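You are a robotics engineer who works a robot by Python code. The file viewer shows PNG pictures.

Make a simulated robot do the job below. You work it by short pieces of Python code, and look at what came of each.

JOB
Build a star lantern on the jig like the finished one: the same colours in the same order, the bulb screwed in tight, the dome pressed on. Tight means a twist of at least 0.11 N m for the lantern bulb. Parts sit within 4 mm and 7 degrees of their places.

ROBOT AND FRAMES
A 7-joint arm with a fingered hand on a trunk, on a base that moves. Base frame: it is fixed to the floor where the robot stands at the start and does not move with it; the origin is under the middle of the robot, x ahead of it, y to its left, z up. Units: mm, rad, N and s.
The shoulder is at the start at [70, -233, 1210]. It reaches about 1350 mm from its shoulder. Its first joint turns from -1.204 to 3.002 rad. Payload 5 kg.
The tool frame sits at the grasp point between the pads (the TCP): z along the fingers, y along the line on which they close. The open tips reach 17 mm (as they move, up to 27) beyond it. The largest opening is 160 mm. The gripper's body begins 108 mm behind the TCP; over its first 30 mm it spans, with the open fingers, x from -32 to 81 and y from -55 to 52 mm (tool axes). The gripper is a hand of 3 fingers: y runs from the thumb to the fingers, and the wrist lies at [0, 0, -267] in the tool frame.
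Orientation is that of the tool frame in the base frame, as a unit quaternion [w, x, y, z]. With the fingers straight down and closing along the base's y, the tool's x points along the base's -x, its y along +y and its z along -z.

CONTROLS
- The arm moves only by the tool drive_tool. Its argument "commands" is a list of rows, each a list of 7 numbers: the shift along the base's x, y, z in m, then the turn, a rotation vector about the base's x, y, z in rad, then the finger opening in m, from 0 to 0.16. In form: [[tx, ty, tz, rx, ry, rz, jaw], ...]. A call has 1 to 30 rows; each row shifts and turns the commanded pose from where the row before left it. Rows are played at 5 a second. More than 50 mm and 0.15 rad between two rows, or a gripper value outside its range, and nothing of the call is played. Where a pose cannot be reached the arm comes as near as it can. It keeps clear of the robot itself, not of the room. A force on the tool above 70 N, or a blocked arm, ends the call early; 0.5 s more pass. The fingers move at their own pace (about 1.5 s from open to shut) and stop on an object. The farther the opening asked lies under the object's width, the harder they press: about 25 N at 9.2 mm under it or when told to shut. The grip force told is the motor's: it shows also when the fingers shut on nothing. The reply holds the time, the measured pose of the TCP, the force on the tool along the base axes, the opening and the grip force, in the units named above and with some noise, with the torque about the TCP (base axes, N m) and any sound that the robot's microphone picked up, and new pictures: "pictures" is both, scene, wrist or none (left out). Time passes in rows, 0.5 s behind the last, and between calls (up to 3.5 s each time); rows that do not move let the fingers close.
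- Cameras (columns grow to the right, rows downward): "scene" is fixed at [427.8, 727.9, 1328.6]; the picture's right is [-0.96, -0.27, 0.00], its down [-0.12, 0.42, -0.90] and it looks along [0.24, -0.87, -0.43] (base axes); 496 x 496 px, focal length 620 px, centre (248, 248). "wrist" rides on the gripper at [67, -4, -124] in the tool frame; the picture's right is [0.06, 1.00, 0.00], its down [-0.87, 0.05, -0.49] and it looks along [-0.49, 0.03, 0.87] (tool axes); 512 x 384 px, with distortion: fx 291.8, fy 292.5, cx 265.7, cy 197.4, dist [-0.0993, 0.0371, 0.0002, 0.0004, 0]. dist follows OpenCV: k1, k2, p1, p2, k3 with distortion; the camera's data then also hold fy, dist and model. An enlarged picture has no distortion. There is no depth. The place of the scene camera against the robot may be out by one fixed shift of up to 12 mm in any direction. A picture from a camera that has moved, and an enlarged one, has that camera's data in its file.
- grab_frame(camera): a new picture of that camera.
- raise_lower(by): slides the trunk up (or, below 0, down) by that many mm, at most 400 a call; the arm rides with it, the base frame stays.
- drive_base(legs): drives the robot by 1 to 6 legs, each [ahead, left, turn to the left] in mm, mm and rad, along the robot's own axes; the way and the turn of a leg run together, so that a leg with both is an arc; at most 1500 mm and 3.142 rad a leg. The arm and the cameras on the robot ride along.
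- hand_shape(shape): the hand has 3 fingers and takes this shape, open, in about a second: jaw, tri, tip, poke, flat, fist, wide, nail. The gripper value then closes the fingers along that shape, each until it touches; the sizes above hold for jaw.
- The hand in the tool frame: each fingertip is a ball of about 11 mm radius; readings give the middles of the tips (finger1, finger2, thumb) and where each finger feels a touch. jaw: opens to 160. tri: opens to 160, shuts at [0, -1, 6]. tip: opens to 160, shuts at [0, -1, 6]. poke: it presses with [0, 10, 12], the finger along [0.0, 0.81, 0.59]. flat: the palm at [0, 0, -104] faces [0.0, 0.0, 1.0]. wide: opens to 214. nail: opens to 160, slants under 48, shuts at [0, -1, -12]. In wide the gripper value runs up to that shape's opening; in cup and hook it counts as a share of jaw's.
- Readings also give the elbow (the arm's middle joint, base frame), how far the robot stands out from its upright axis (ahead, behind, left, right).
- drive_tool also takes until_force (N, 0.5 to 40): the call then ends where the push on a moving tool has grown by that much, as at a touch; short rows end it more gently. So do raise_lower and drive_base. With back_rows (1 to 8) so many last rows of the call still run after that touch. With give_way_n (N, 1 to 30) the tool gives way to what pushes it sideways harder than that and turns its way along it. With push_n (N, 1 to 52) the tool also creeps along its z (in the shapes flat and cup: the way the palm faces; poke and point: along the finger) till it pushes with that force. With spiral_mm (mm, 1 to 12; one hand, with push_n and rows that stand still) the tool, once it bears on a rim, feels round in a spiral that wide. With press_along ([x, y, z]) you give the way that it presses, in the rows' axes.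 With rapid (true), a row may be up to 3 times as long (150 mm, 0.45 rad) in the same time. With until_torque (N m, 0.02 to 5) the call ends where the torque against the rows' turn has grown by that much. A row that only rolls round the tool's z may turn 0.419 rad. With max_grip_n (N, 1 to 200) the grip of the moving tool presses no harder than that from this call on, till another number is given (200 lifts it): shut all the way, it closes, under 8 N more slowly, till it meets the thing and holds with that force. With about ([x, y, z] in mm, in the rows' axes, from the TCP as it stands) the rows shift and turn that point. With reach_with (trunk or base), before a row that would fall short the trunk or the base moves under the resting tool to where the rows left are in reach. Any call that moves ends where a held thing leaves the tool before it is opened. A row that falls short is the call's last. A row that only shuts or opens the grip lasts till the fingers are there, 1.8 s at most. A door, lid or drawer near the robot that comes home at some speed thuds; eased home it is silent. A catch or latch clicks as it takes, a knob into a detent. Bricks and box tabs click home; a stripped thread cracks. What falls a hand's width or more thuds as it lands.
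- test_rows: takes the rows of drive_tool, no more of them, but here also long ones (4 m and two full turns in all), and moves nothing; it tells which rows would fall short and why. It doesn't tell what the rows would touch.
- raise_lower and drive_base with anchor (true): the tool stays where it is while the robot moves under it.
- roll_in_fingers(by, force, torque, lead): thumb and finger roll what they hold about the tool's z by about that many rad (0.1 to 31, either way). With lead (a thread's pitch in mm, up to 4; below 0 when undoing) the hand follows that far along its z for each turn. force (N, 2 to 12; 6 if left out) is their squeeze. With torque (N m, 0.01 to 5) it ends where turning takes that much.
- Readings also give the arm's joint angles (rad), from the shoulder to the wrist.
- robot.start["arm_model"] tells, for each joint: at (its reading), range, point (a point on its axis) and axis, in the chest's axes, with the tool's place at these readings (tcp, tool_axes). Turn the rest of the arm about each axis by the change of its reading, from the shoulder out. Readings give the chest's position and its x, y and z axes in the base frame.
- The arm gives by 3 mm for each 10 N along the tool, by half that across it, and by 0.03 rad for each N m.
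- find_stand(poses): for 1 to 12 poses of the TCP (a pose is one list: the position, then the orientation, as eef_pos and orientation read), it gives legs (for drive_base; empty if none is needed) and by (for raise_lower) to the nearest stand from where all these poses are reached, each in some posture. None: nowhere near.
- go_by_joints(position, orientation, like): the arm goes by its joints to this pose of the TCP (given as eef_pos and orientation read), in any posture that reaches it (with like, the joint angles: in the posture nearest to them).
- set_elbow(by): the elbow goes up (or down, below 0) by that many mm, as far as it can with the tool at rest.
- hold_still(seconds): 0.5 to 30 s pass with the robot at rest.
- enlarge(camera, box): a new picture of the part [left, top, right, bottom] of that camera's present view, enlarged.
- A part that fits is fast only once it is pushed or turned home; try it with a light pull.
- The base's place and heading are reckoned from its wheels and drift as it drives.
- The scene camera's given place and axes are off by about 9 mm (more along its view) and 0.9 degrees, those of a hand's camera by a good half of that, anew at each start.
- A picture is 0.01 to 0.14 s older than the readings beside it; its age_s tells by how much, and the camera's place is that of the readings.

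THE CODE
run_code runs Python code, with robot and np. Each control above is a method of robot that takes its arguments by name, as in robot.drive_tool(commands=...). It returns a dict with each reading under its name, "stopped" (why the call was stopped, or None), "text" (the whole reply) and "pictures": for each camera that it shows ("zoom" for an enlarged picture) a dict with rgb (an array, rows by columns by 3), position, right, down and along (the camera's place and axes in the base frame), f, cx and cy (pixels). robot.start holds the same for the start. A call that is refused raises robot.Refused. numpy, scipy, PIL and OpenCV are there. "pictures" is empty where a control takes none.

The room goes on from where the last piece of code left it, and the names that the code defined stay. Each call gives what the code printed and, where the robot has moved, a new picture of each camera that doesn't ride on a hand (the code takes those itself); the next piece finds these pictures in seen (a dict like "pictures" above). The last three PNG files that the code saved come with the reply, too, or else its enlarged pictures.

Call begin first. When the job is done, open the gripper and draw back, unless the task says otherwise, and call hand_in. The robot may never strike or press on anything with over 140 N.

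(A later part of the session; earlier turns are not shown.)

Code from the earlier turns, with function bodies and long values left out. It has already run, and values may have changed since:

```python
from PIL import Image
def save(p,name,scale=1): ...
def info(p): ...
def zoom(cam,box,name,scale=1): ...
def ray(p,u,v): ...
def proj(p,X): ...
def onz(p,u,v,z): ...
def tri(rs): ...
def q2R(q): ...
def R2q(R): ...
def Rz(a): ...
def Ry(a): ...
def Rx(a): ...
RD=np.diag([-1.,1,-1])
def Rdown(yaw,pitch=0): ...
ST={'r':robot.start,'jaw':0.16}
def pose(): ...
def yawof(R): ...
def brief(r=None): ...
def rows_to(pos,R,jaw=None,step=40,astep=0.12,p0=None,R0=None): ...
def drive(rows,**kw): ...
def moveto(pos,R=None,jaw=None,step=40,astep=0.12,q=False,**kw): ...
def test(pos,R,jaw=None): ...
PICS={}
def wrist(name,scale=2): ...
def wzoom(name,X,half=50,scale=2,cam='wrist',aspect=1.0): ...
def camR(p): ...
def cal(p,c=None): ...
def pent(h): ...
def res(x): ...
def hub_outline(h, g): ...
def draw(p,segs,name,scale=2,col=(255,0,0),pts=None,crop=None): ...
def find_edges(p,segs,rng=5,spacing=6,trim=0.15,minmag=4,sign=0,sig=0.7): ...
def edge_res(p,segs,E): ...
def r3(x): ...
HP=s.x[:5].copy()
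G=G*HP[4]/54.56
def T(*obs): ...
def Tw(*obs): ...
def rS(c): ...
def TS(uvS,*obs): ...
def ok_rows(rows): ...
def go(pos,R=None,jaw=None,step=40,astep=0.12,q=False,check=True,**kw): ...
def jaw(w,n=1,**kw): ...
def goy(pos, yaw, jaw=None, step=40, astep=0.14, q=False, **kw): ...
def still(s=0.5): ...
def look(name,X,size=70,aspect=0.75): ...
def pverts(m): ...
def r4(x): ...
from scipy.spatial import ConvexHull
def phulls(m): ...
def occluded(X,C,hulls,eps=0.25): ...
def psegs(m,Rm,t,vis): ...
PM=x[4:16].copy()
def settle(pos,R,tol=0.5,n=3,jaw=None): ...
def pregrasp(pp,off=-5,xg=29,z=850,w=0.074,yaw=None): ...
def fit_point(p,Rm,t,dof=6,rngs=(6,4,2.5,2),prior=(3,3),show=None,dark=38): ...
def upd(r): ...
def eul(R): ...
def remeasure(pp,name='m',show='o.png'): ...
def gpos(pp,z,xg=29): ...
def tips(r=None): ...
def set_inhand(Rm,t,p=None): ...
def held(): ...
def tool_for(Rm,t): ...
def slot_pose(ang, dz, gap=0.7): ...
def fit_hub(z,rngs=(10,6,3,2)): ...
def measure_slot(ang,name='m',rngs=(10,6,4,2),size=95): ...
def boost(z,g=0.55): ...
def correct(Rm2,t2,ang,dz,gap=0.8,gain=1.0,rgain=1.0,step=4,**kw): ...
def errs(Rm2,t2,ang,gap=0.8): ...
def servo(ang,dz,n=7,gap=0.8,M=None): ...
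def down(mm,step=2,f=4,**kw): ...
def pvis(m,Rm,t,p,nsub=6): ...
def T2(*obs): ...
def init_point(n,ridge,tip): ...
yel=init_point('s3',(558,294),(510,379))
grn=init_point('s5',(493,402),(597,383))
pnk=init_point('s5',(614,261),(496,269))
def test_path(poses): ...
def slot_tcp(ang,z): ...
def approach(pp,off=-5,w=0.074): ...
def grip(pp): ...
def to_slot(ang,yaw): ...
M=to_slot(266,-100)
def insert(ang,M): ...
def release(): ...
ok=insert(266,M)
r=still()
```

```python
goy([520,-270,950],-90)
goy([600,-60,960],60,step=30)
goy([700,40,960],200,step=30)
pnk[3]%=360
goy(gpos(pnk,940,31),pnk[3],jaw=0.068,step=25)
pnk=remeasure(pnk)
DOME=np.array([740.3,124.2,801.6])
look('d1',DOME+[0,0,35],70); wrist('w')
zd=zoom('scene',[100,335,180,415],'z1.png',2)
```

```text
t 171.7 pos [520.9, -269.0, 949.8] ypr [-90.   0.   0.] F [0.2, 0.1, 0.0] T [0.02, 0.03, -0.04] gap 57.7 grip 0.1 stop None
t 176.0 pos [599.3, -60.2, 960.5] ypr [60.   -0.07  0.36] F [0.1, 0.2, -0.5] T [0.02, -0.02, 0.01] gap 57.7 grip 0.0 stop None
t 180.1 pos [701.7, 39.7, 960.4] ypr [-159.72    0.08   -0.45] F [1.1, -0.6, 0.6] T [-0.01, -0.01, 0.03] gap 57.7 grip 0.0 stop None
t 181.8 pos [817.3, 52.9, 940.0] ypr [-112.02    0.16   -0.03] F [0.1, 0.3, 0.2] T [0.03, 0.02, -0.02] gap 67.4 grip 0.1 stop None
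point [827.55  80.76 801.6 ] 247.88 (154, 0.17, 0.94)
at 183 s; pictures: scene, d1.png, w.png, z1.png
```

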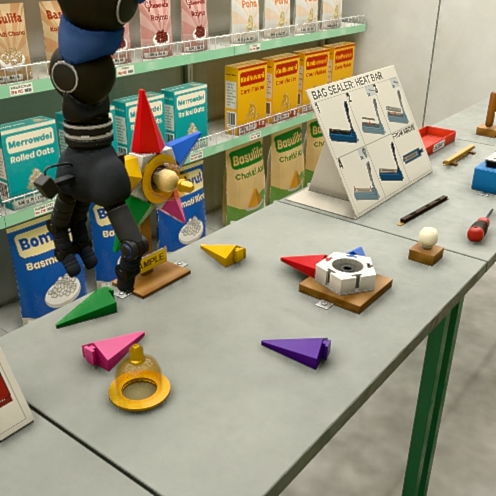

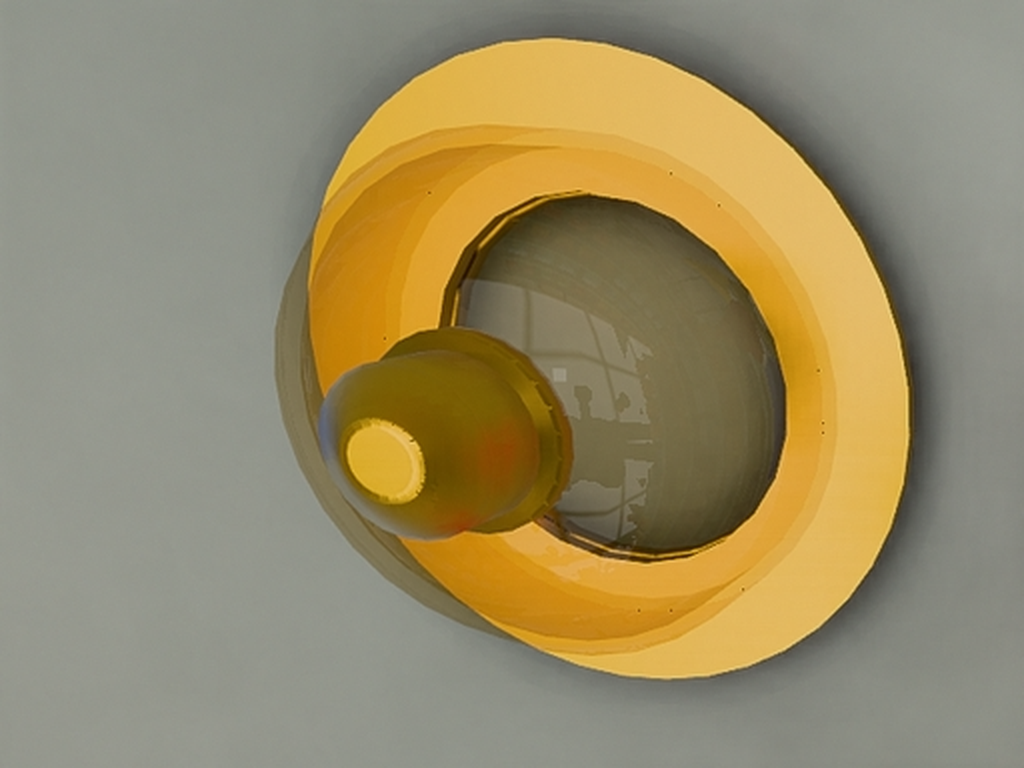

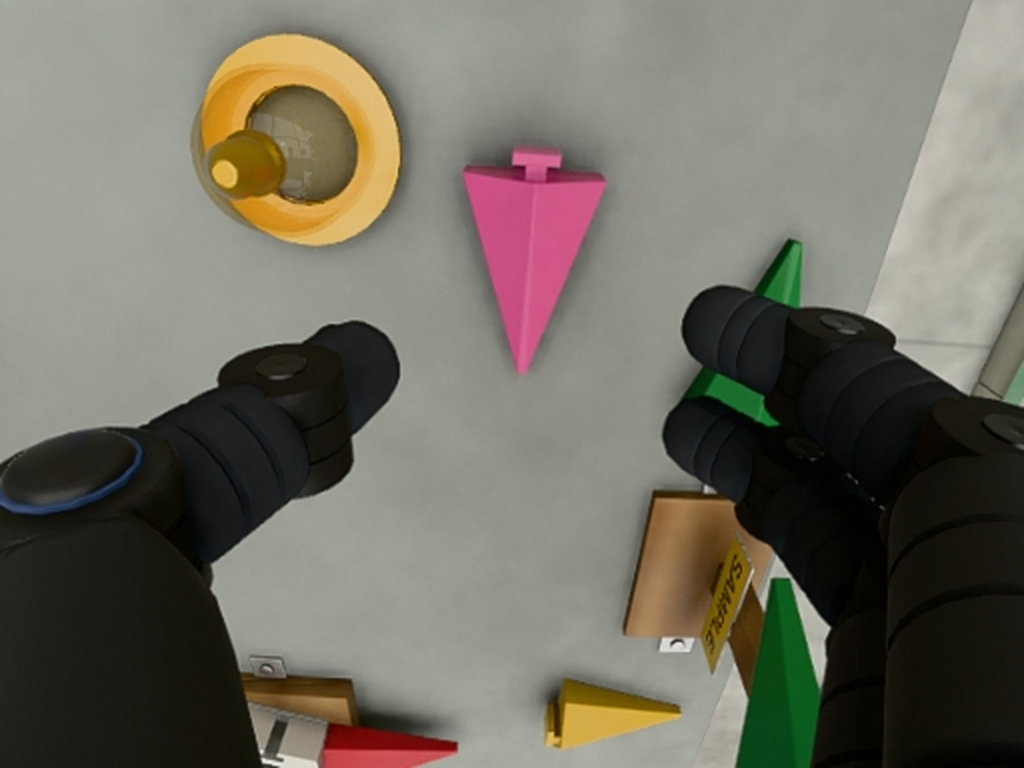

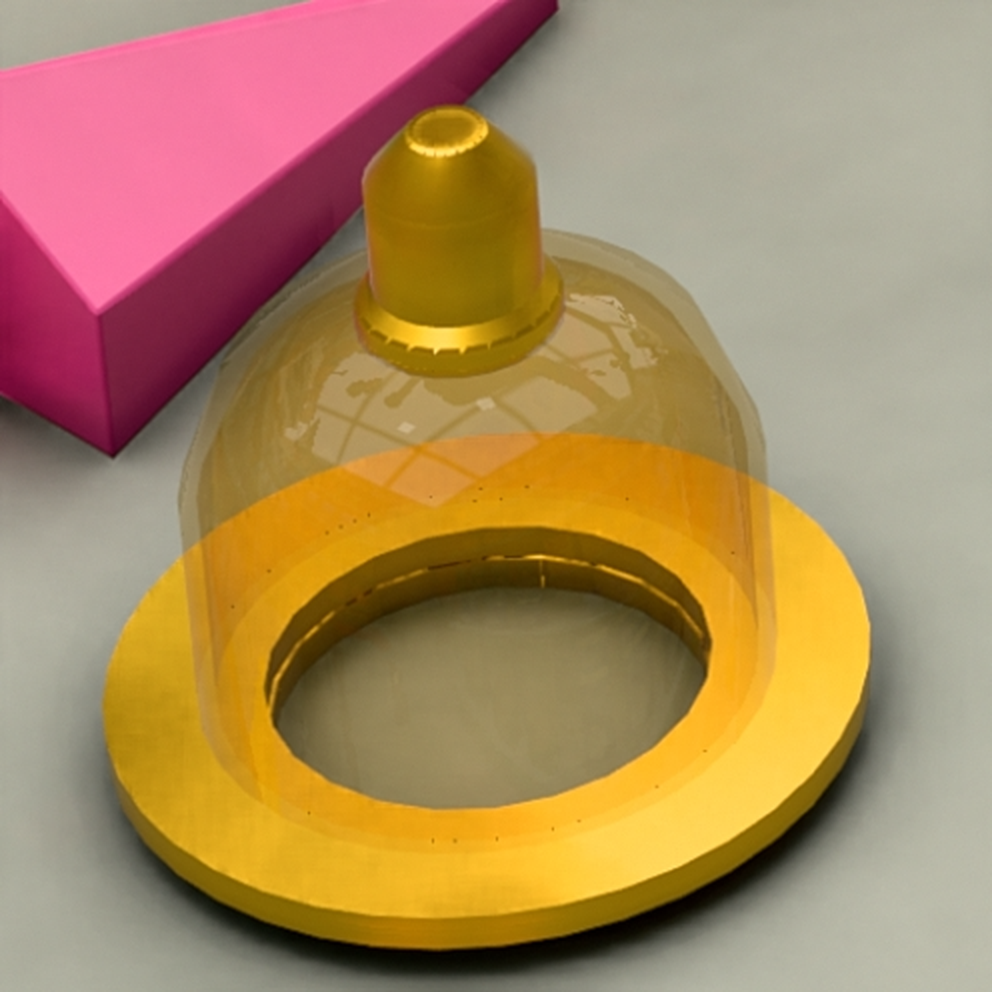

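```python
def approach2(pp,off=0,xg=31,zg=820.8):
    r=go(gpos(pp,858,xg),Rdown(pp[3]+off),step=5,until_force=3)
    if r['stopped']: raise RuntimeError(r['text'])
    pp=remeasure(pp)
    go(gpos(pp,zg,xg),Rdown(pp[3]+off),step=4,until_force=3)
    if ST['r'].get('touch'): print('touch',ST['r']['touch']); drive([[0,0,0.001,0,0,0,ST['jaw']]])
    pp=remeasure(pp)
    p,R=pose(); e=Rz(pp[3]).T@(p-pp[:3]); print('TCP in point frame',e,'touch',ST['r'].get('touch'))
    return pp,e
pnk,e=approach2(pnk)
zoom('scene',[60,260,220,420],'z1.png',2)
if abs(e[0]-31)<3 and abs(e[1])<3 and e[2]<20.3: grip(pnk)
zoom('scene',[60,260,220,420],'z1.png',2);
```

```text
t 186.6 pos [815.1, 55.2, 858.9] ypr [-112.17   -0.16   -0.38] F [-0.6, -0.3, -0.9] T [-0.01, -0.02, 0.0] gap 67.4 grip 0.0 stop None
point [826.73  81.17 801.6 ] 248.04 (148, 0.22, 0.89)
t 189.5 pos [814.7, 52.4, 819.5] ypr [-111.76   -0.29    0.22] F [0.6, -0.2, 0.2] T [-0.02, -0.04, 0.01] gap 67.4 grip 0.1 stop None
point [827.    80.52 801.6 ] 248.22 (141, 0.32, 0.62)
TCP in point frame [30.58 -1.02 18.3 ] touch None
gap 37.3 grip 2.4 tips [[15.0, 33.5, 6.2], [-15.5, 21.7, 6.4], [0.1, -32.3, 5.5]] touch [None, [-12.2, 12.9, 6.6], [2.0, -21.1, 5.7]] F [-0.3, -0.6, -0.3] T [0.01, 0.01, -0.01] pos [814.6, 52.5, 819.9]
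gap 34.6 grip 14.1 tips [[14.3, 30.9, 6.1], [-15.4, 20.6, 6.3], [0.1, -29.5, 4.5]] touch [[18.2, 23.2, 6.2], [-11.9, 13.1, 6.9], [1.5, -19.9, 5.3]] F [-0.1, -0.3, -0.3] T [-0.01, 0.0, -0.04] pos [814.6, 52.5, 819.8]
[826.42  80.64 797.62] [-113.96    0.26   -0.17] (55, 0.06, 0.93)
in hand [30.63  0.46 22.03] [2.2  0.53 0.4 ]
at 194 s; pictures: scene, m.png, o.png, z1.png
```

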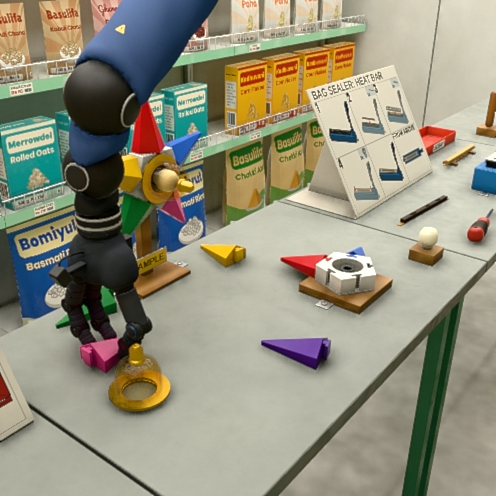

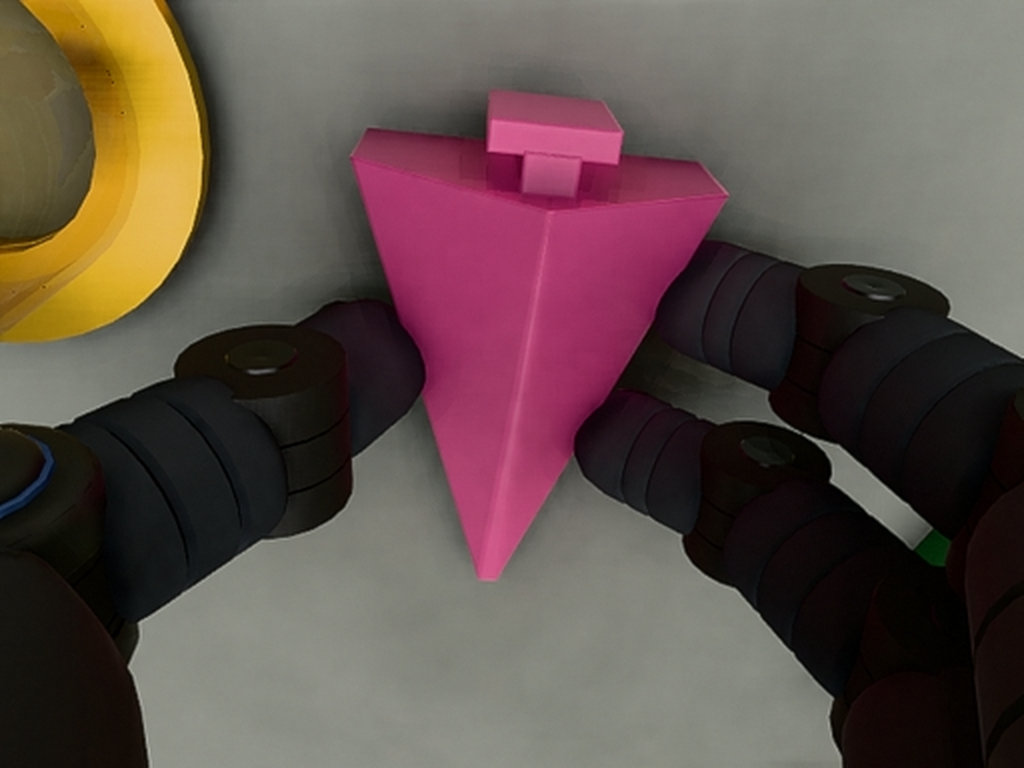

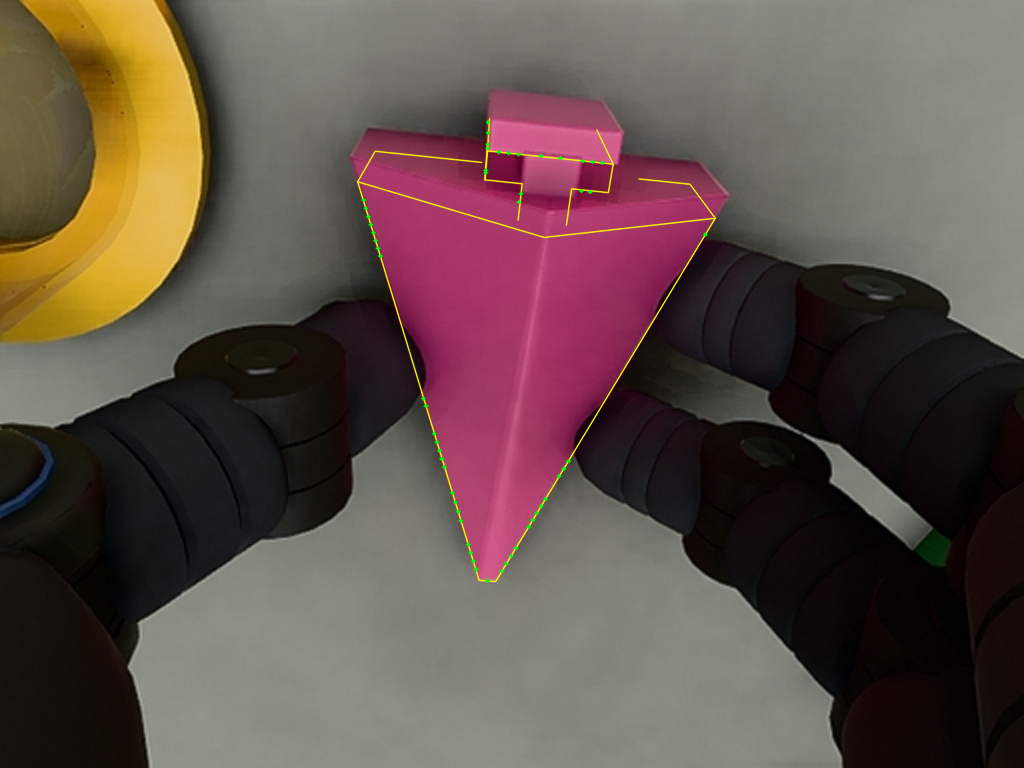

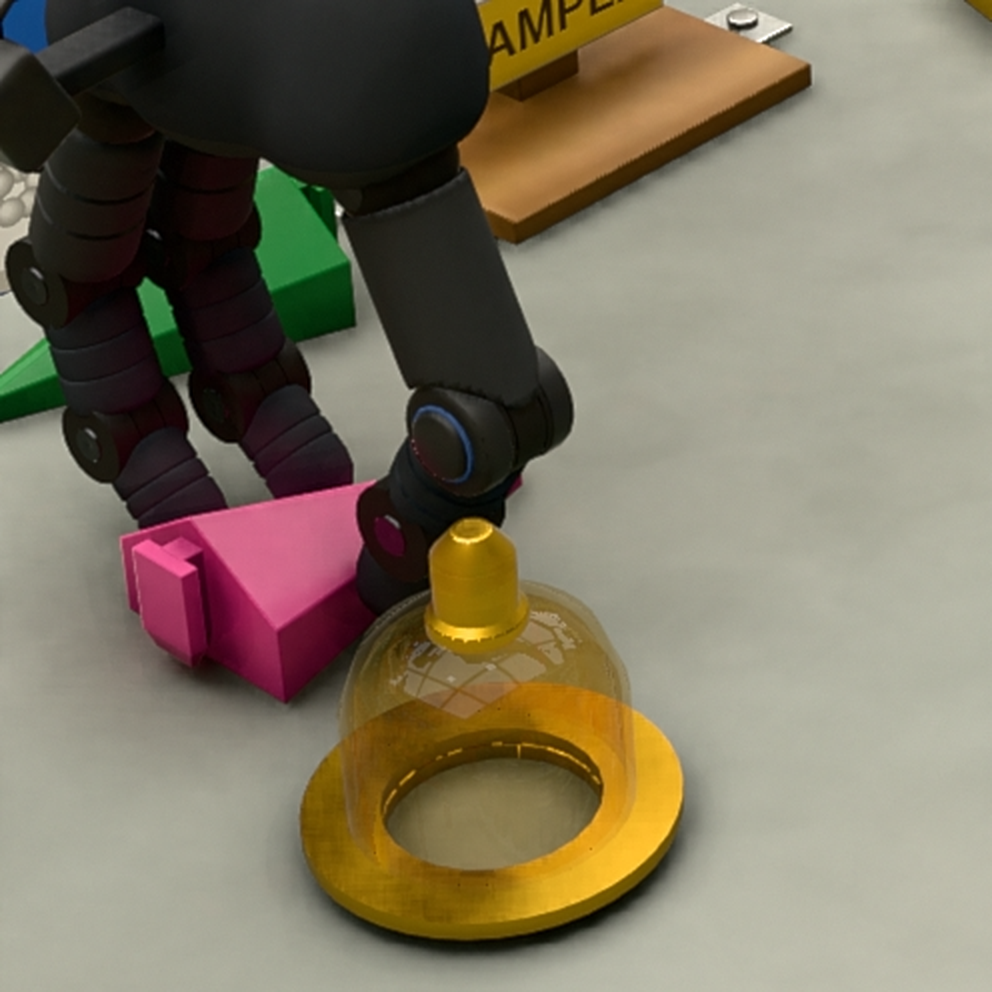

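```python
def fit_multi(p,Rm,t,dof=6,show='o.png',offs=((0,0),(-2,0),(2,0),(-4,0),(0,2),(0,-2),(-2,2),(-2,-2))):
    best=None
    for dx,dyaw in offs:
        R1=Rm@Rz(dyaw); t1=t+Rm@[25+dx,0,0]-R1@[25,0,0]
        for rngs in ((4,3,2),(8,5,3,2)):
            try: o=fit_point(p,R1,t1,dof=dof,rngs=rngs,prior=(2,2))
            except Exception as ex: continue
            sc=o[2][0]*o[2][2]
            if best is None or sc>best[0]: best=(sc,o)
        if best and best[0]>85 and (dx,dyaw)!=(0,0): break
    if show: Image.fromarray(best[1][3]).save(show)
    return best[1]
def grip_measure(pp):
    z=look('m',pp[:3]+Rz(pp[3])@[35,0,15],90)
    Rm,t,q,im1=fit_multi(cal(z),Rz(pp[3]),pp[:3]); print(t,eul(Rm),q)
    set_inhand(Rm,t); print('in hand',ST['H'][1],eul(ST['H'][0]@RD)); return q
def grip(pp):
    jaw(0.056,2); jaw(0.0,3,max_grip_n=5); tips(); jaw(0.0,3,max_grip_n=16); tips(); return grip_measure(pp)
def measure_slot(ang,name='m',size=95,inslot=False):
    Rm,t=held(); z=look(name,t+Rm@[12,0,15],size)
    Rm,t=held()
    Rm,t,q,_=fit_multi(cal(z),Rm,t,show=None,offs=((0,0),(-1,0),(1,0))) if not inslot else fit_point(cal(z),Rm,t,rngs=(2.5,2),prior=(1,1))
    set_inhand(Rm,t)
    p2,d,qh,E=fit_hub(z)
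    p1=cal(z); Rc=camR(p2)@camR(p1).T
    Rm2=Rc@Rm; t2=p2['position']+Rc@(t-p1['position'])
    Rs,ts=slot_pose(ang,0,0); rel=Rs.T@(t2-ts); e=eul(Rs.T@Rm2)
    print('rel',rel,'ypr',e,'fit',q,'hub',qh,d)
    segs=np.concatenate([psegs(PM,Rm2,t2,pvis(PM,Rm2,t2,p2)),hub_outline(HP,G)])
    draw(p2,segs,'o.png',col=(255,255,0),pts=[e[1] for e in E])
    if (q[0]<70 and not inslot) or q[1]>0.5 or qh[0]<25 or qh[1]>0.5: raise RuntimeError('poor fit')
    return Rm2,t2
q=grip_measure(pnk)
assert q[0]>90
go(pose()[0]+[0,0,30],step=6); tips()
go(pose()[0]+[0,0,80],step=15)
goy([640,0,930],248,step=25)
goy([480,-200,930],196,step=30)
M=to_slot(194,196); print(ST['r']['joint angles'])
```

```text
[828.2   85.7  803.01] [-113.96    0.23   -0.74] (118, 0.17, 0.81)
in hand [35.96  0.26 16.71] [2.2  0.51 0.97]
t 196.4 pos [814.5, 52.5, 850.4] ypr [-111.76   -0.19    0.28] F [1.0, 0.6, 0.5] T [-0.01, 0.0, -0.03] gap 33.8 grip 16.2 stop None
gap 33.8 grip 16.2 tips [[14.3, 30.9, 6.1], [-15.4, 20.6, 6.3], [0.1, -29.5, 4.5]] touch [[18.2, 24.4, 6.1], [-12.1, 13.1, 7.6], [1.1, -19.9, 5.3]] F [1.0, 0.6, 0.5] T [-0.01, 0.0, -0.03] pos [814.5, 52.5, 850.4]
t 197.9 pos [813.6, 52.1, 929.8] ypr [-111.76   -0.19    0.28] F [-0.7, -0.4, -0.5] T [-0.03, 0.0, 0.01] gap 33.8 grip 15.9 stop None
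t 200.0 pos [641.3, -2.1, 930.1] ypr [-111.92   -0.03   -0.16] F [-0.1, -0.1, 0.1] T [0.02, 0.03, 0.0] gap 33.9 grip 16.1 stop None
t 202.9 pos [479.8, -199.8, 929.2] ypr [-164.26   -0.02    0.11] F [0.1, -1.1, 0.2] T [-0.03, -0.03, -0.01] gap 33.2 grip 16.3 stop None
target [ 431.66 -259.57  878.07] [-163.81   -0.54    0.95]
t 204.0 pos [432.1, -258.8, 930.3] ypr [-163.79    0.      0.  ] F [-0.5, -0.3, 0.1] T [0.01, 0.0, -0.03] gap 33.4 grip 16.0 stop None
t 205.5 pos [432.6, -259.4, 894.6] ypr [-163.79   -0.58    0.84] F [-0.1, -1.5, -0.5] T [-0.02, 0.02, 0.0] gap 33.4 grip 15.7 stop None
t 206.6 pos [433.0, -258.0, 877.0] ypr [-163.79   -0.7     0.83] F [-0.2, -0.1, -0.2] T [0.0, -0.01, -0.01] gap 33.4 grip 16.6 stop None
gap 33.4 grip 16.6 tips [[14.3, 30.9, 6.1], [-15.4, 20.6, 6.3], [-0.1, -29.8, 5.4]] touch [[18.2, 23.0, 6.1], [-12.4, 13.2, 8.6], [2.8, -19.7, 4.6]] F [-0.2, -0.1, -0.2] T [0.0, -0.01, -0.01] pos [433.0, -258.0, 877.0]
rel [-0.49 -1.35  9.12] ypr [-0.53  0.93 -0.62] fit (106, 0.11, 0.9) hub (106, 0.06, 0.98) [ 0.56 -0.02  0.09 -0.15 -0.36  0.55]
rel [ 0.32 -0.18  3.7 ] ypr [ 0.01  0.35 -1.03] fit (110, 0.09, 0.85) hub (103, 0.06, 1.0) [ 0.89  0.69 -0.08 -0.15 -0.41  0.58]
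rel [1.81 0.48 3.22] ypr [ 0.02 -0.2   0.37] fit (106, 0.12, 0.87) hub (101, 0.06, 1.0) [ 0.45 -0.38  0.35 -0.23 -0.53  0.48]
rel [ 0.8  -0.23  3.2 ] ypr [0.   0.26 0.61] fit (110, 0.13, 0.86) hub (107, 0.06, 0.99) [ 0.66  0.17 -0.34 -0.14 -0.55  0.65]
[1.562, 0.833, -2.189, 2.388, -1.168, -0.442, -1.96]
at 211 s; pictures: scene, m.png, o.png
```

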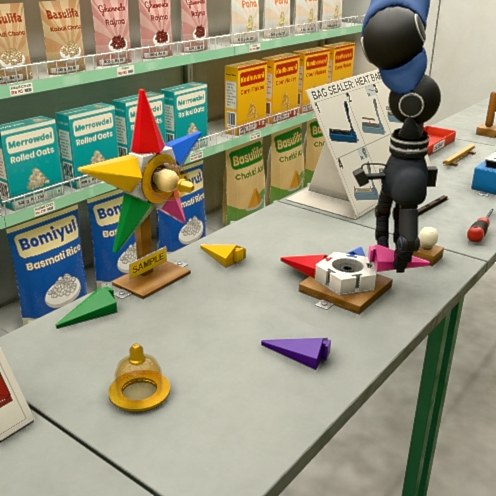

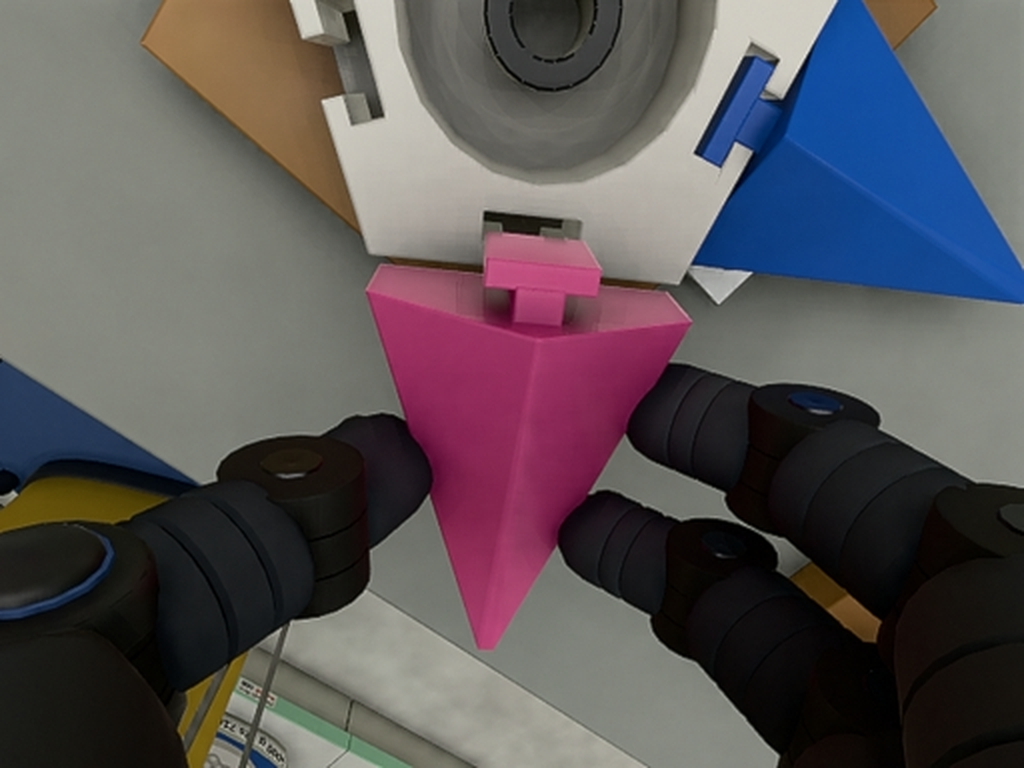

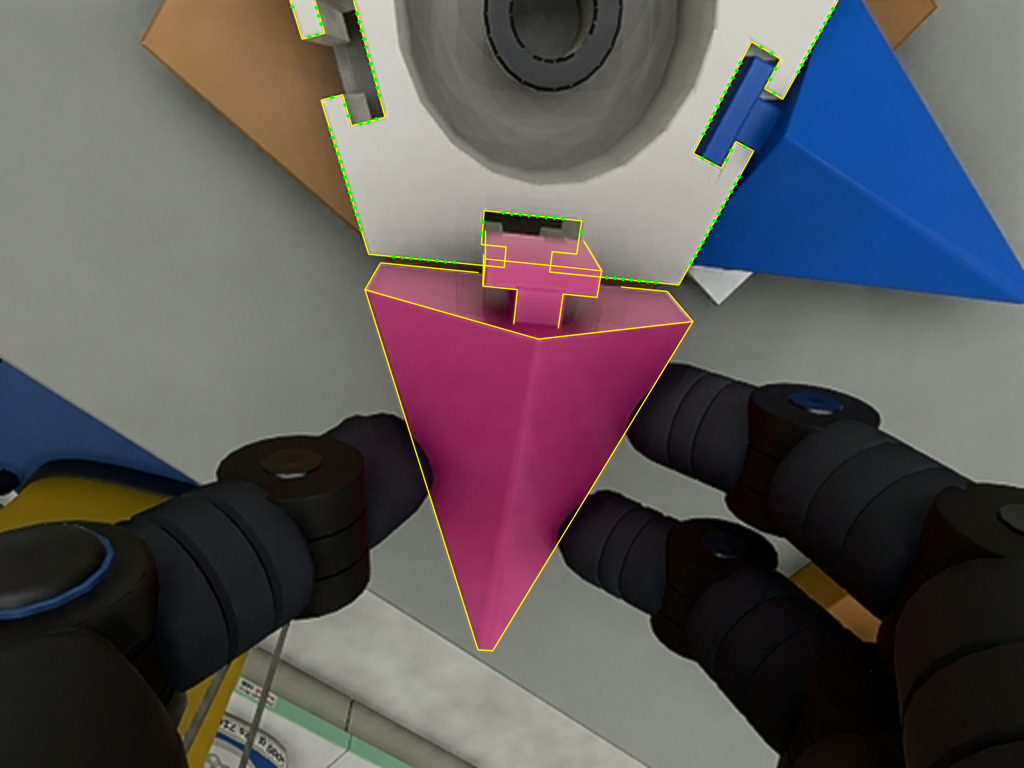

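```python
def insert(ang,M):
    z0=pose()[0][2]; d0=errs(*M,ang)[0][2]
    r=down(d0+12)
    M=measure_slot(ang,inslot=True); d1=errs(*M,ang)[0][2]; z1=pose()[0][2]
    if r['stopped'] or d1>-9: print('NOT IN'); return False
    r=down(d1+37,f=6); r=still(); tips(); dep=d1+pose()[0][2]-z1; print('depth',dep,r['mean force'])
    look('m',held()[1]+held()[0]@[12,0,15],95)
    return dep<-30.5
def hubpt(ang,r,dz): return HP[:3]+Rz(ang)@[r,0,dz]
ok=insert(194,M); print(ok)
if ok: release(); look('c1',hubpt(194,45,-10),110)
zoom('scene',[275,190,445,360],'z1.png',2);
```

```text
t 213.3 pos [429.5, -260.6, 856.5] ypr [-163.11   -1.34    2.  ] F [-0.9, -0.3, -0.6] T [-0.01, -0.01, 0.01] gap 33.4 grip 16.2 stop None
rel [  0.43   0.69 -10.95] ypr [-0.68  2.11  1.36] fit (43, 0.14, 0.88) hub (115, 0.07, 0.95) [ 1.44  0.65 -0.23 -0.18 -0.47  0.62]
t 217.0 pos [429.7, -260.6, 836.0] ypr [-163.34   -1.34    2.01] F [-1.3, -0.4, 1.1] T [0.06, 0.02, 0.02] gap 32.6 grip 16.2 stop stopped in row 13: the force on the tool changed by as much as was asked; the commanded pose now lies on the row's line, as far along as the tool got
gap 33.3 grip 16.3 tips [[15.0, 29.7, 4.6], [-15.0, 19.5, 6.2], [0.0, -29.9, 5.3]] touch [[18.4, 23.0, 4.8], [-11.3, 12.6, 6.5], [2.1, -21.3, 4.1]] F [-1.4, 0.6, 0.4] T [-0.01, 0.01, 0.03] pos [430.0, -260.7, 835.9]
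depth -31.74732462734221 [-0.98, 0.35, 0.8]
True
gap 58.1 grip 0.1 tips [[14.8, 39.6, 6.7], [-14.7, 38.7, 6.0], [0.7, -41.0, 5.2]] touch None F [-0.2, -0.3, 0.6] T [0.03, 0.01, -0.02] pos [430.6, -260.7, 836.4]
t 221.6 pos [430.4, -259.5, 889.7] ypr [-163.23   -1.43    1.87] F [0.3, -1.3, -1.4] T [0.02, 0.0, -0.05] gap 58.1 grip 0.1 stop None
at 222 s; pictures: scene, m.png, c1.png, z1.png
```

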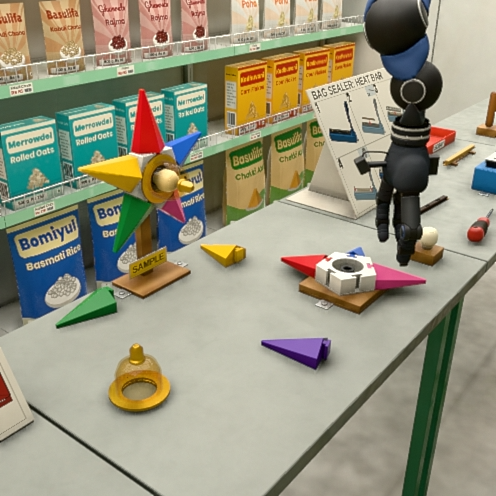

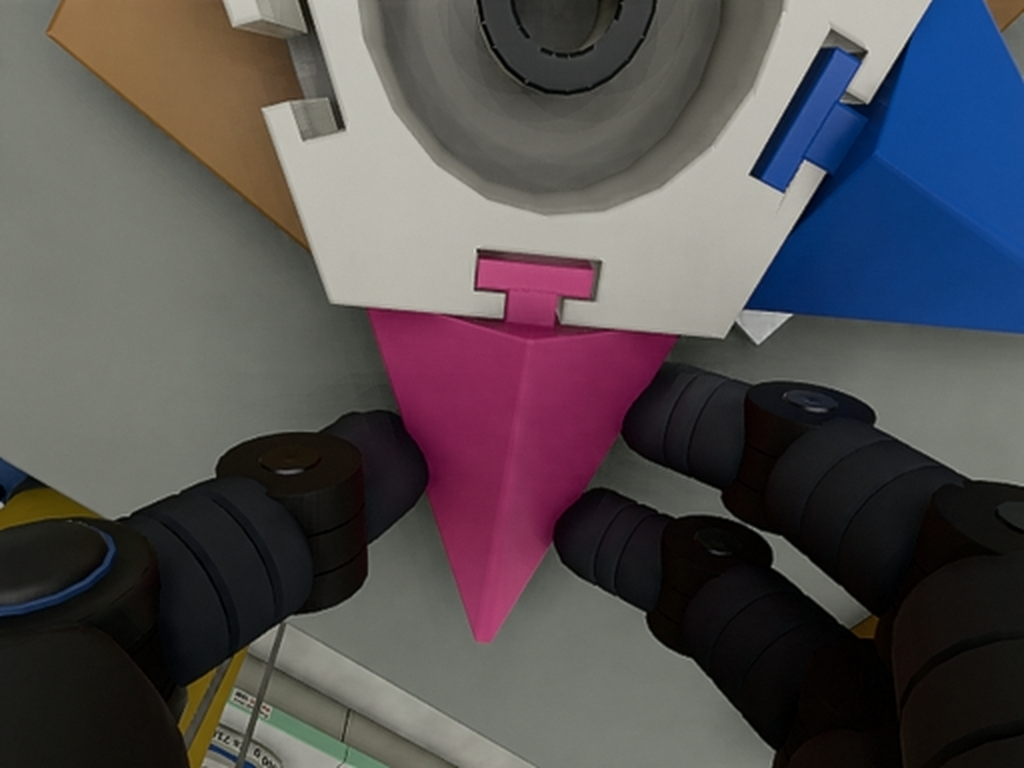

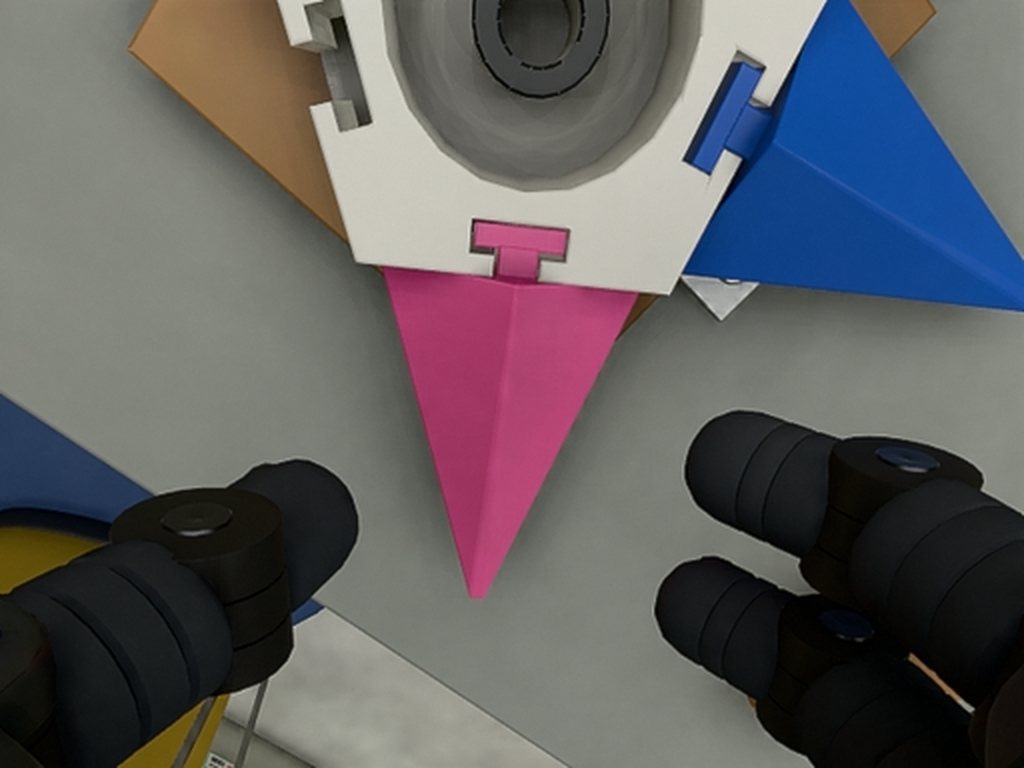

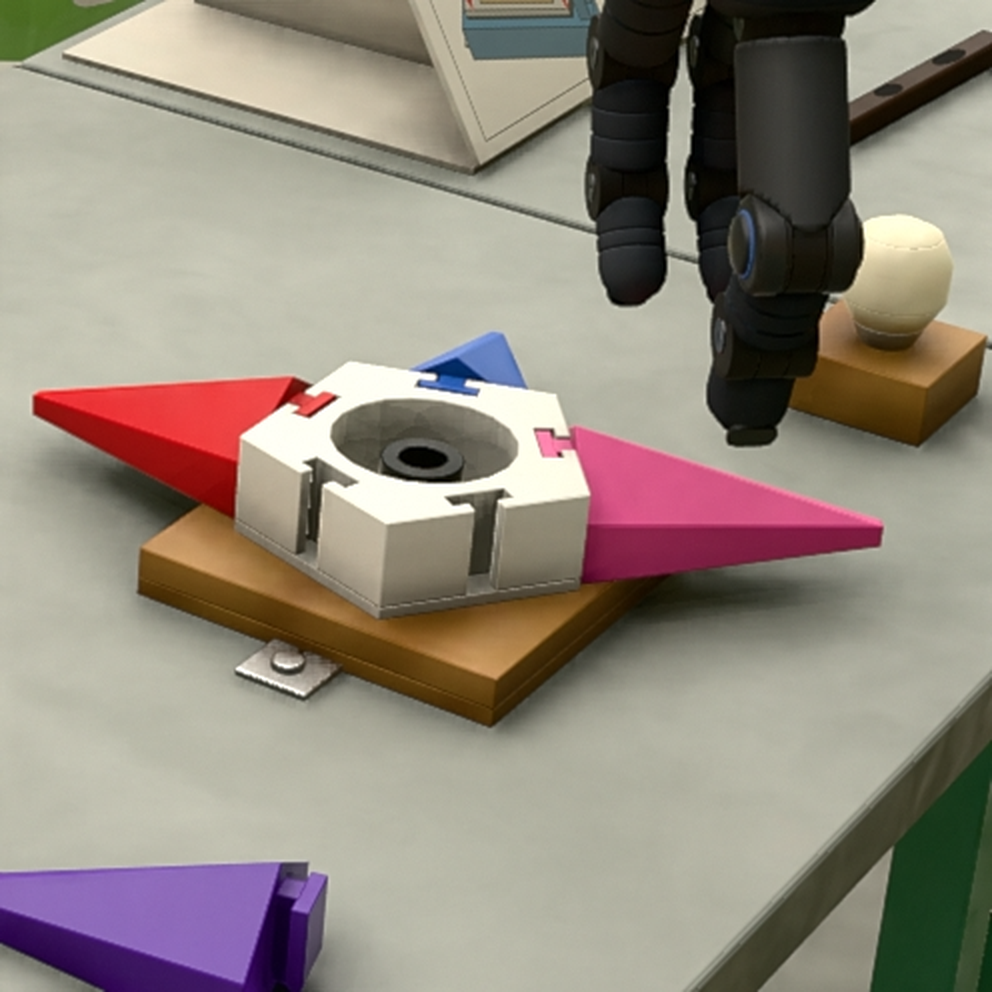

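```python
goy([450,-230,950],190)
goy([620,20,950],90,step=30)
r=upd(robot.hand_shape(shape='tip')); print(r['text']); ST['jaw']=0.16
for w in (0.07,0.045):
    jaw(w,2); tips()
wrist('w'); zt1=zoom('scene',[130,20,370,300],'z1.png',2)
print(ST['r']['joint angles'],ST['r']['chest position'])
```

```text
t 222.9 pos [451.4, -229.2, 951.1] ypr [-170.36    0.11    0.01] F [-0.1, 0.6, 0.1] T [-0.03, -0.01, 0.0] gap 58.1 grip 0.0 stop None
t 226.2 pos [617.8, 20.2, 950.2] ypr [90.16 -0.32  0.32] F [-0.6, 0.0, 0.6] T [0.0, -0.02, -0.02] gap 58.1 grip 0.1 stop None
t: 227.1
eef_pos: [617.6, 19.8, 949.4]
orientation: [-0.002, 0.708, -0.706, -0.003]
force: [-0.6, -0.5, -0.4]
torque: [0.0, -0.02, 0.0]
finger_gap: 159.8
grip_force: 0.1
shape: tip
fingertips: [[14.7, 89.1, 6.2], [-14.7, 88.5, 6.5], [0.4, -90.0, 6.2]]
joint angles: [1.621, 0.33, -1.918, 1.969, -1.243, -0.086, 0.044]
elbow: [614.7, -379.9, 1452.3]
trunk travel left (down, up): [-827.0, 113.0]
robot x, y, heading: [-0.5, 2.0, -0.0]
stands out: [724.0, 280.0, 280.0, 468.0]
chest position: [7.5, -2.1, 1436.9]
chest axes: [[1.0, 0.0, -0.0048], [0.0, 1.0, 0.0024], [0.0048, -0.0024, 1.0]]
gap 69.1 grip 0.1 tips [[14.9, 45.7, 5.8], [-15.1, 45.0, 5.5], [0.6, -45.7, 5.3]] touch None F [0.2, 0.7, 0.6] T [0.0, 0.0, 0.01] pos [617.6, 19.8, 949.3]
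gap 44.5 grip 0.0 tips [[14.4, 32.4, 6.7], [-14.6, 33.7, 6.0], [-0.4, -33.8, 5.1]] touch None F [-1.0, 0.1, 0.1] T [-0.02, 0.0, 0.03] pos [617.6, 19.8, 949.3]
[1.621, 0.328, -1.918, 1.969, -1.243, -0.086, 0.044] [7.5, -2.1, 1436.9]
at 231 s; pictures: scene, w.png, z1.png
```

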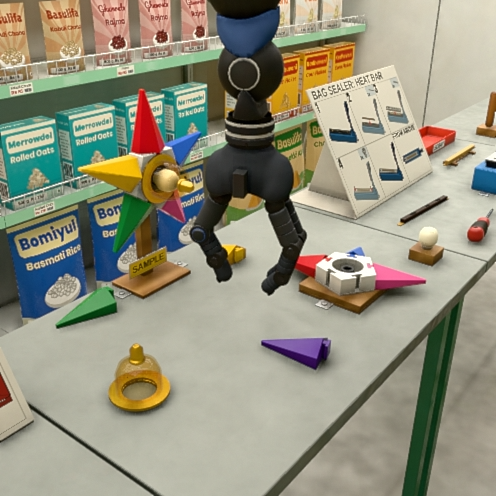

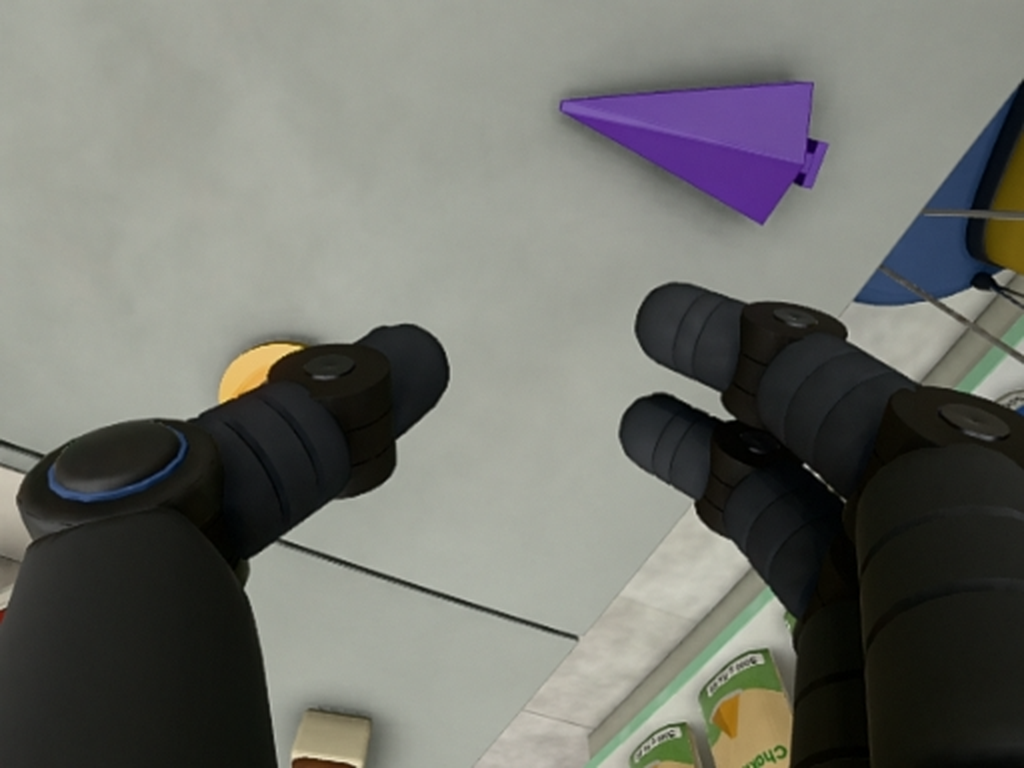

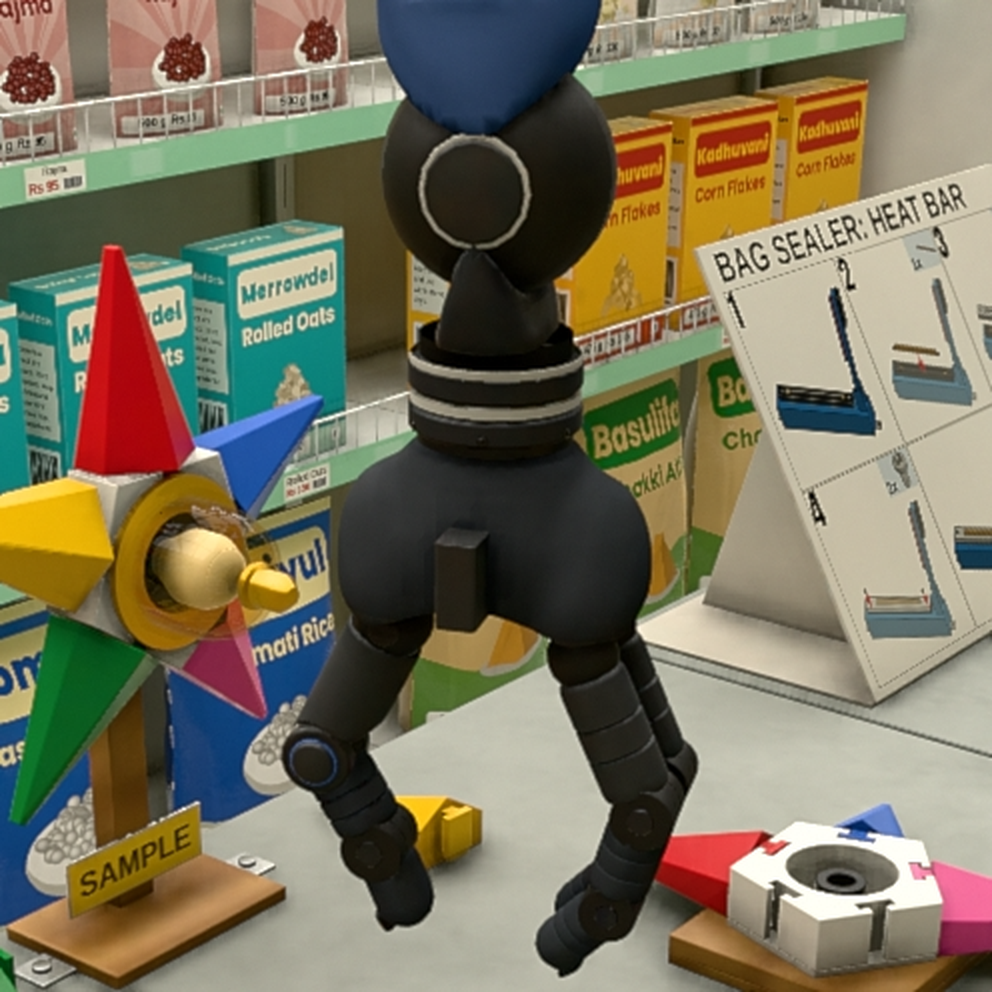

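```python
r=upd(robot.hand_shape(shape='jaw')); ST['jaw']=0.16; jaw(0.068,2)
from scipy.spatial import cKDTree
fS=Rz(-22)@np.array([-1.,0,0]); lS=Rz(-22)@np.array([0,1.,0]); uS=np.array([0,0,1.]); CSm=np.array([848.4,-173,1001.5])
rng_=np.random.default_rng(0)
def hullpts(V,n=1500):
    V=np.array(V); H=ConvexHull(V); out=[V]
    for s in H.simplices:
        w=rng_.dirichlet([0.6]*3,n//len(H.simplices)); out.append(w@V[s])
    return np.vstack(out)
V=pverts(PM); body=hullpts([V[k] for k in V if k[:2] in('bb','wt','tt','tb','ri')],3000)
SP=[]
for k in range(5):
    a=np.radians(72*k); e=np.cos(a)*uS+np.sin(a)*lS; t_=np.cross(fS,e)
    SP.append(CSm+np.outer(body[:,0]+45,e)+np.outer(body[:,1],t_)+np.outer(body[:,2]-4,fS))
an=np.linspace(0,6.283,40)
for d,rr in [(-4,55),(10,55),(29,55),(40,32),(55,32),(68,28),(76,15),(88,10),(96,8)]: SP.append(CSm+d*fS+rr*(np.outer(np.cos(an),lS)+np.outer(np.sin(an),uS)))
def boxpts(c,hs): return hullpts([c+sx*hs[0]*fS+sy*hs[1]*lS+sz*hs[2]*uS for sx in(-1,1) for sy in(-1,1) for sz in (-1,1)],3000)
b1=onz(cal(PICS['s5']),306/2,385/2,811); b2=onz(cal(PICS['s5']),431/2,367/2,811); print([( (b-CSm)@fS,(b-CSm)@lS) for b in (b1,b2)])
SP+=[boxpts(np.array([*CSm[:2],806])+0*fS,(45,58,6)),boxpts(np.array([*CSm[:2],900])-14*fS,(12,14,100)),boxpts(np.array([*CSm[:2],845])+0*fS,(4,42,18))]
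SPc=np.vstack(SP); TREE=cKDTree(SPc)
def handsph(g):
    h=g/2+11; S=[]
    def chain(P):
        for (a,ra),(b,rb) in zip(P[:-1],P[1:]):
            for s in np.linspace(0,1,5): S.append([*(np.array(a)*(1-s)+np.array(b)*s),ra*(1-s)+rb*s])
    for x in (15,-15): chain([((x,h,6),12),((x,h+18,-15),16),((x,h+24,-55),17),((x,40,-110),16)])
    chain([((0,-h,5),12),((0,-h-12,-16),16),((0,-h-30,-50),21),((0,-38,-108),18)])
    S+=[[0,22,-135,38],[0,-22,-135,38],[0,0,-165,38],[-42,0,-135,20],[0,0,-195,34],[0,0,-225,32],[0,0,-267,42],[0,0,-345,80],[82,-4,-130,26],[55,0,-160,15],[50,0,-135,15]]
    return np.array(S)
def clear(p,R,g=68):
    S=handsph(g); X=S[:,:3]@R.T+p; d=TREE.query(X)[0]-S[:,3]; i=np.argmin(d); return round(float(d[i]),1),S[i,:3].round()
def tilted(pp,flip,tilt,xg,dz=0,off=0):
    # tilt>0: hand body leans toward the tool's +x (camera side)
    R=Rz(pp[3]+(180 if flip else 0)+off)@Ry(-tilt)@RD
    low=max((R@np.array([x,0,6.5]))[2]*-1 for x in(15,-15))+11
    p=pp[:3]+Rz(pp[3])@[xg,0,0]; p[2]=801.3+low+1.3+dz
    return p,R
print(tilted(grn,True,15,25)[1]@[0,0,-1])
for tilt in (10,15,18,22):
    print('green flip',tilt,clear(*tilted(grn,True,tilt,25)),clear(*tilted(grn,True,tilt,25,40)))
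for tilt in (0,10,15,18):
    print('yellow',tilt,clear(*tilted(yel,False,tilt,25)),clear(*tilted(yel,False,tilt,25,40)),' flip',clear(*tilted(yel,True,-tilt,25)),clear(*tilted(yel,True,-tilt,25,40)))
im=draw(cal(PICS['s5']),[],'o.png',pts=proj(cal(PICS['s5']),SPc[::25]))
```

```text
[(np.float64(38.02873533944206), np.float64(-55.72111218655435)), (np.float64(36.890532742624224), np.float64(62.482171155381884))]
[0.12 0.23 0.97]
green flip 10 (9.4, array([   0.,    0., -225.])) (-2.1, array([   0.,    0., -165.]))
green flip 15 (27.2, array([   0.,    0., -195.])) (10.0, array([ -42.,    0., -135.]))
green flip 18 (36.8, array([   0.,    0., -195.])) (13.4, array([ -42.,    0., -135.]))
green flip 22 (47.8, array([-15.,  45.,   6.])) (18.6, array([ -42.,    0., -135.]))
yellow 0 (11.8, array([-15.,  62., -69.])) (7.3, array([-15.,  69., -55.]))  flip (18.1, array([   0.,    0., -225.])) (13.2, array([  0., -75., -50.]))
yellow 10 (21.2, array([-15.,  69., -55.])) (14.6, array([-15.,  66., -35.]))  flip (28.0, array([  0., -57., -16.])) (14.4, array([  82.,   -4., -130.]))
yellow 15 (24.9, array([ 15.,  63., -15.])) (17.3, array([-15.,  64., -25.]))  flip (28.6, array([  0., -57., -16.])) (9.1, array([  82.,   -4., -130.]))
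yellow 18 (25.0, array([ 15.,  63., -15.])) (18.3, array([-15.,  63., -15.]))  flip (28.9, array([  0., -57., -16.])) (7.7, array([  82.,   -4., -130.]))
at 234 s; pictures: scene, o.png
```

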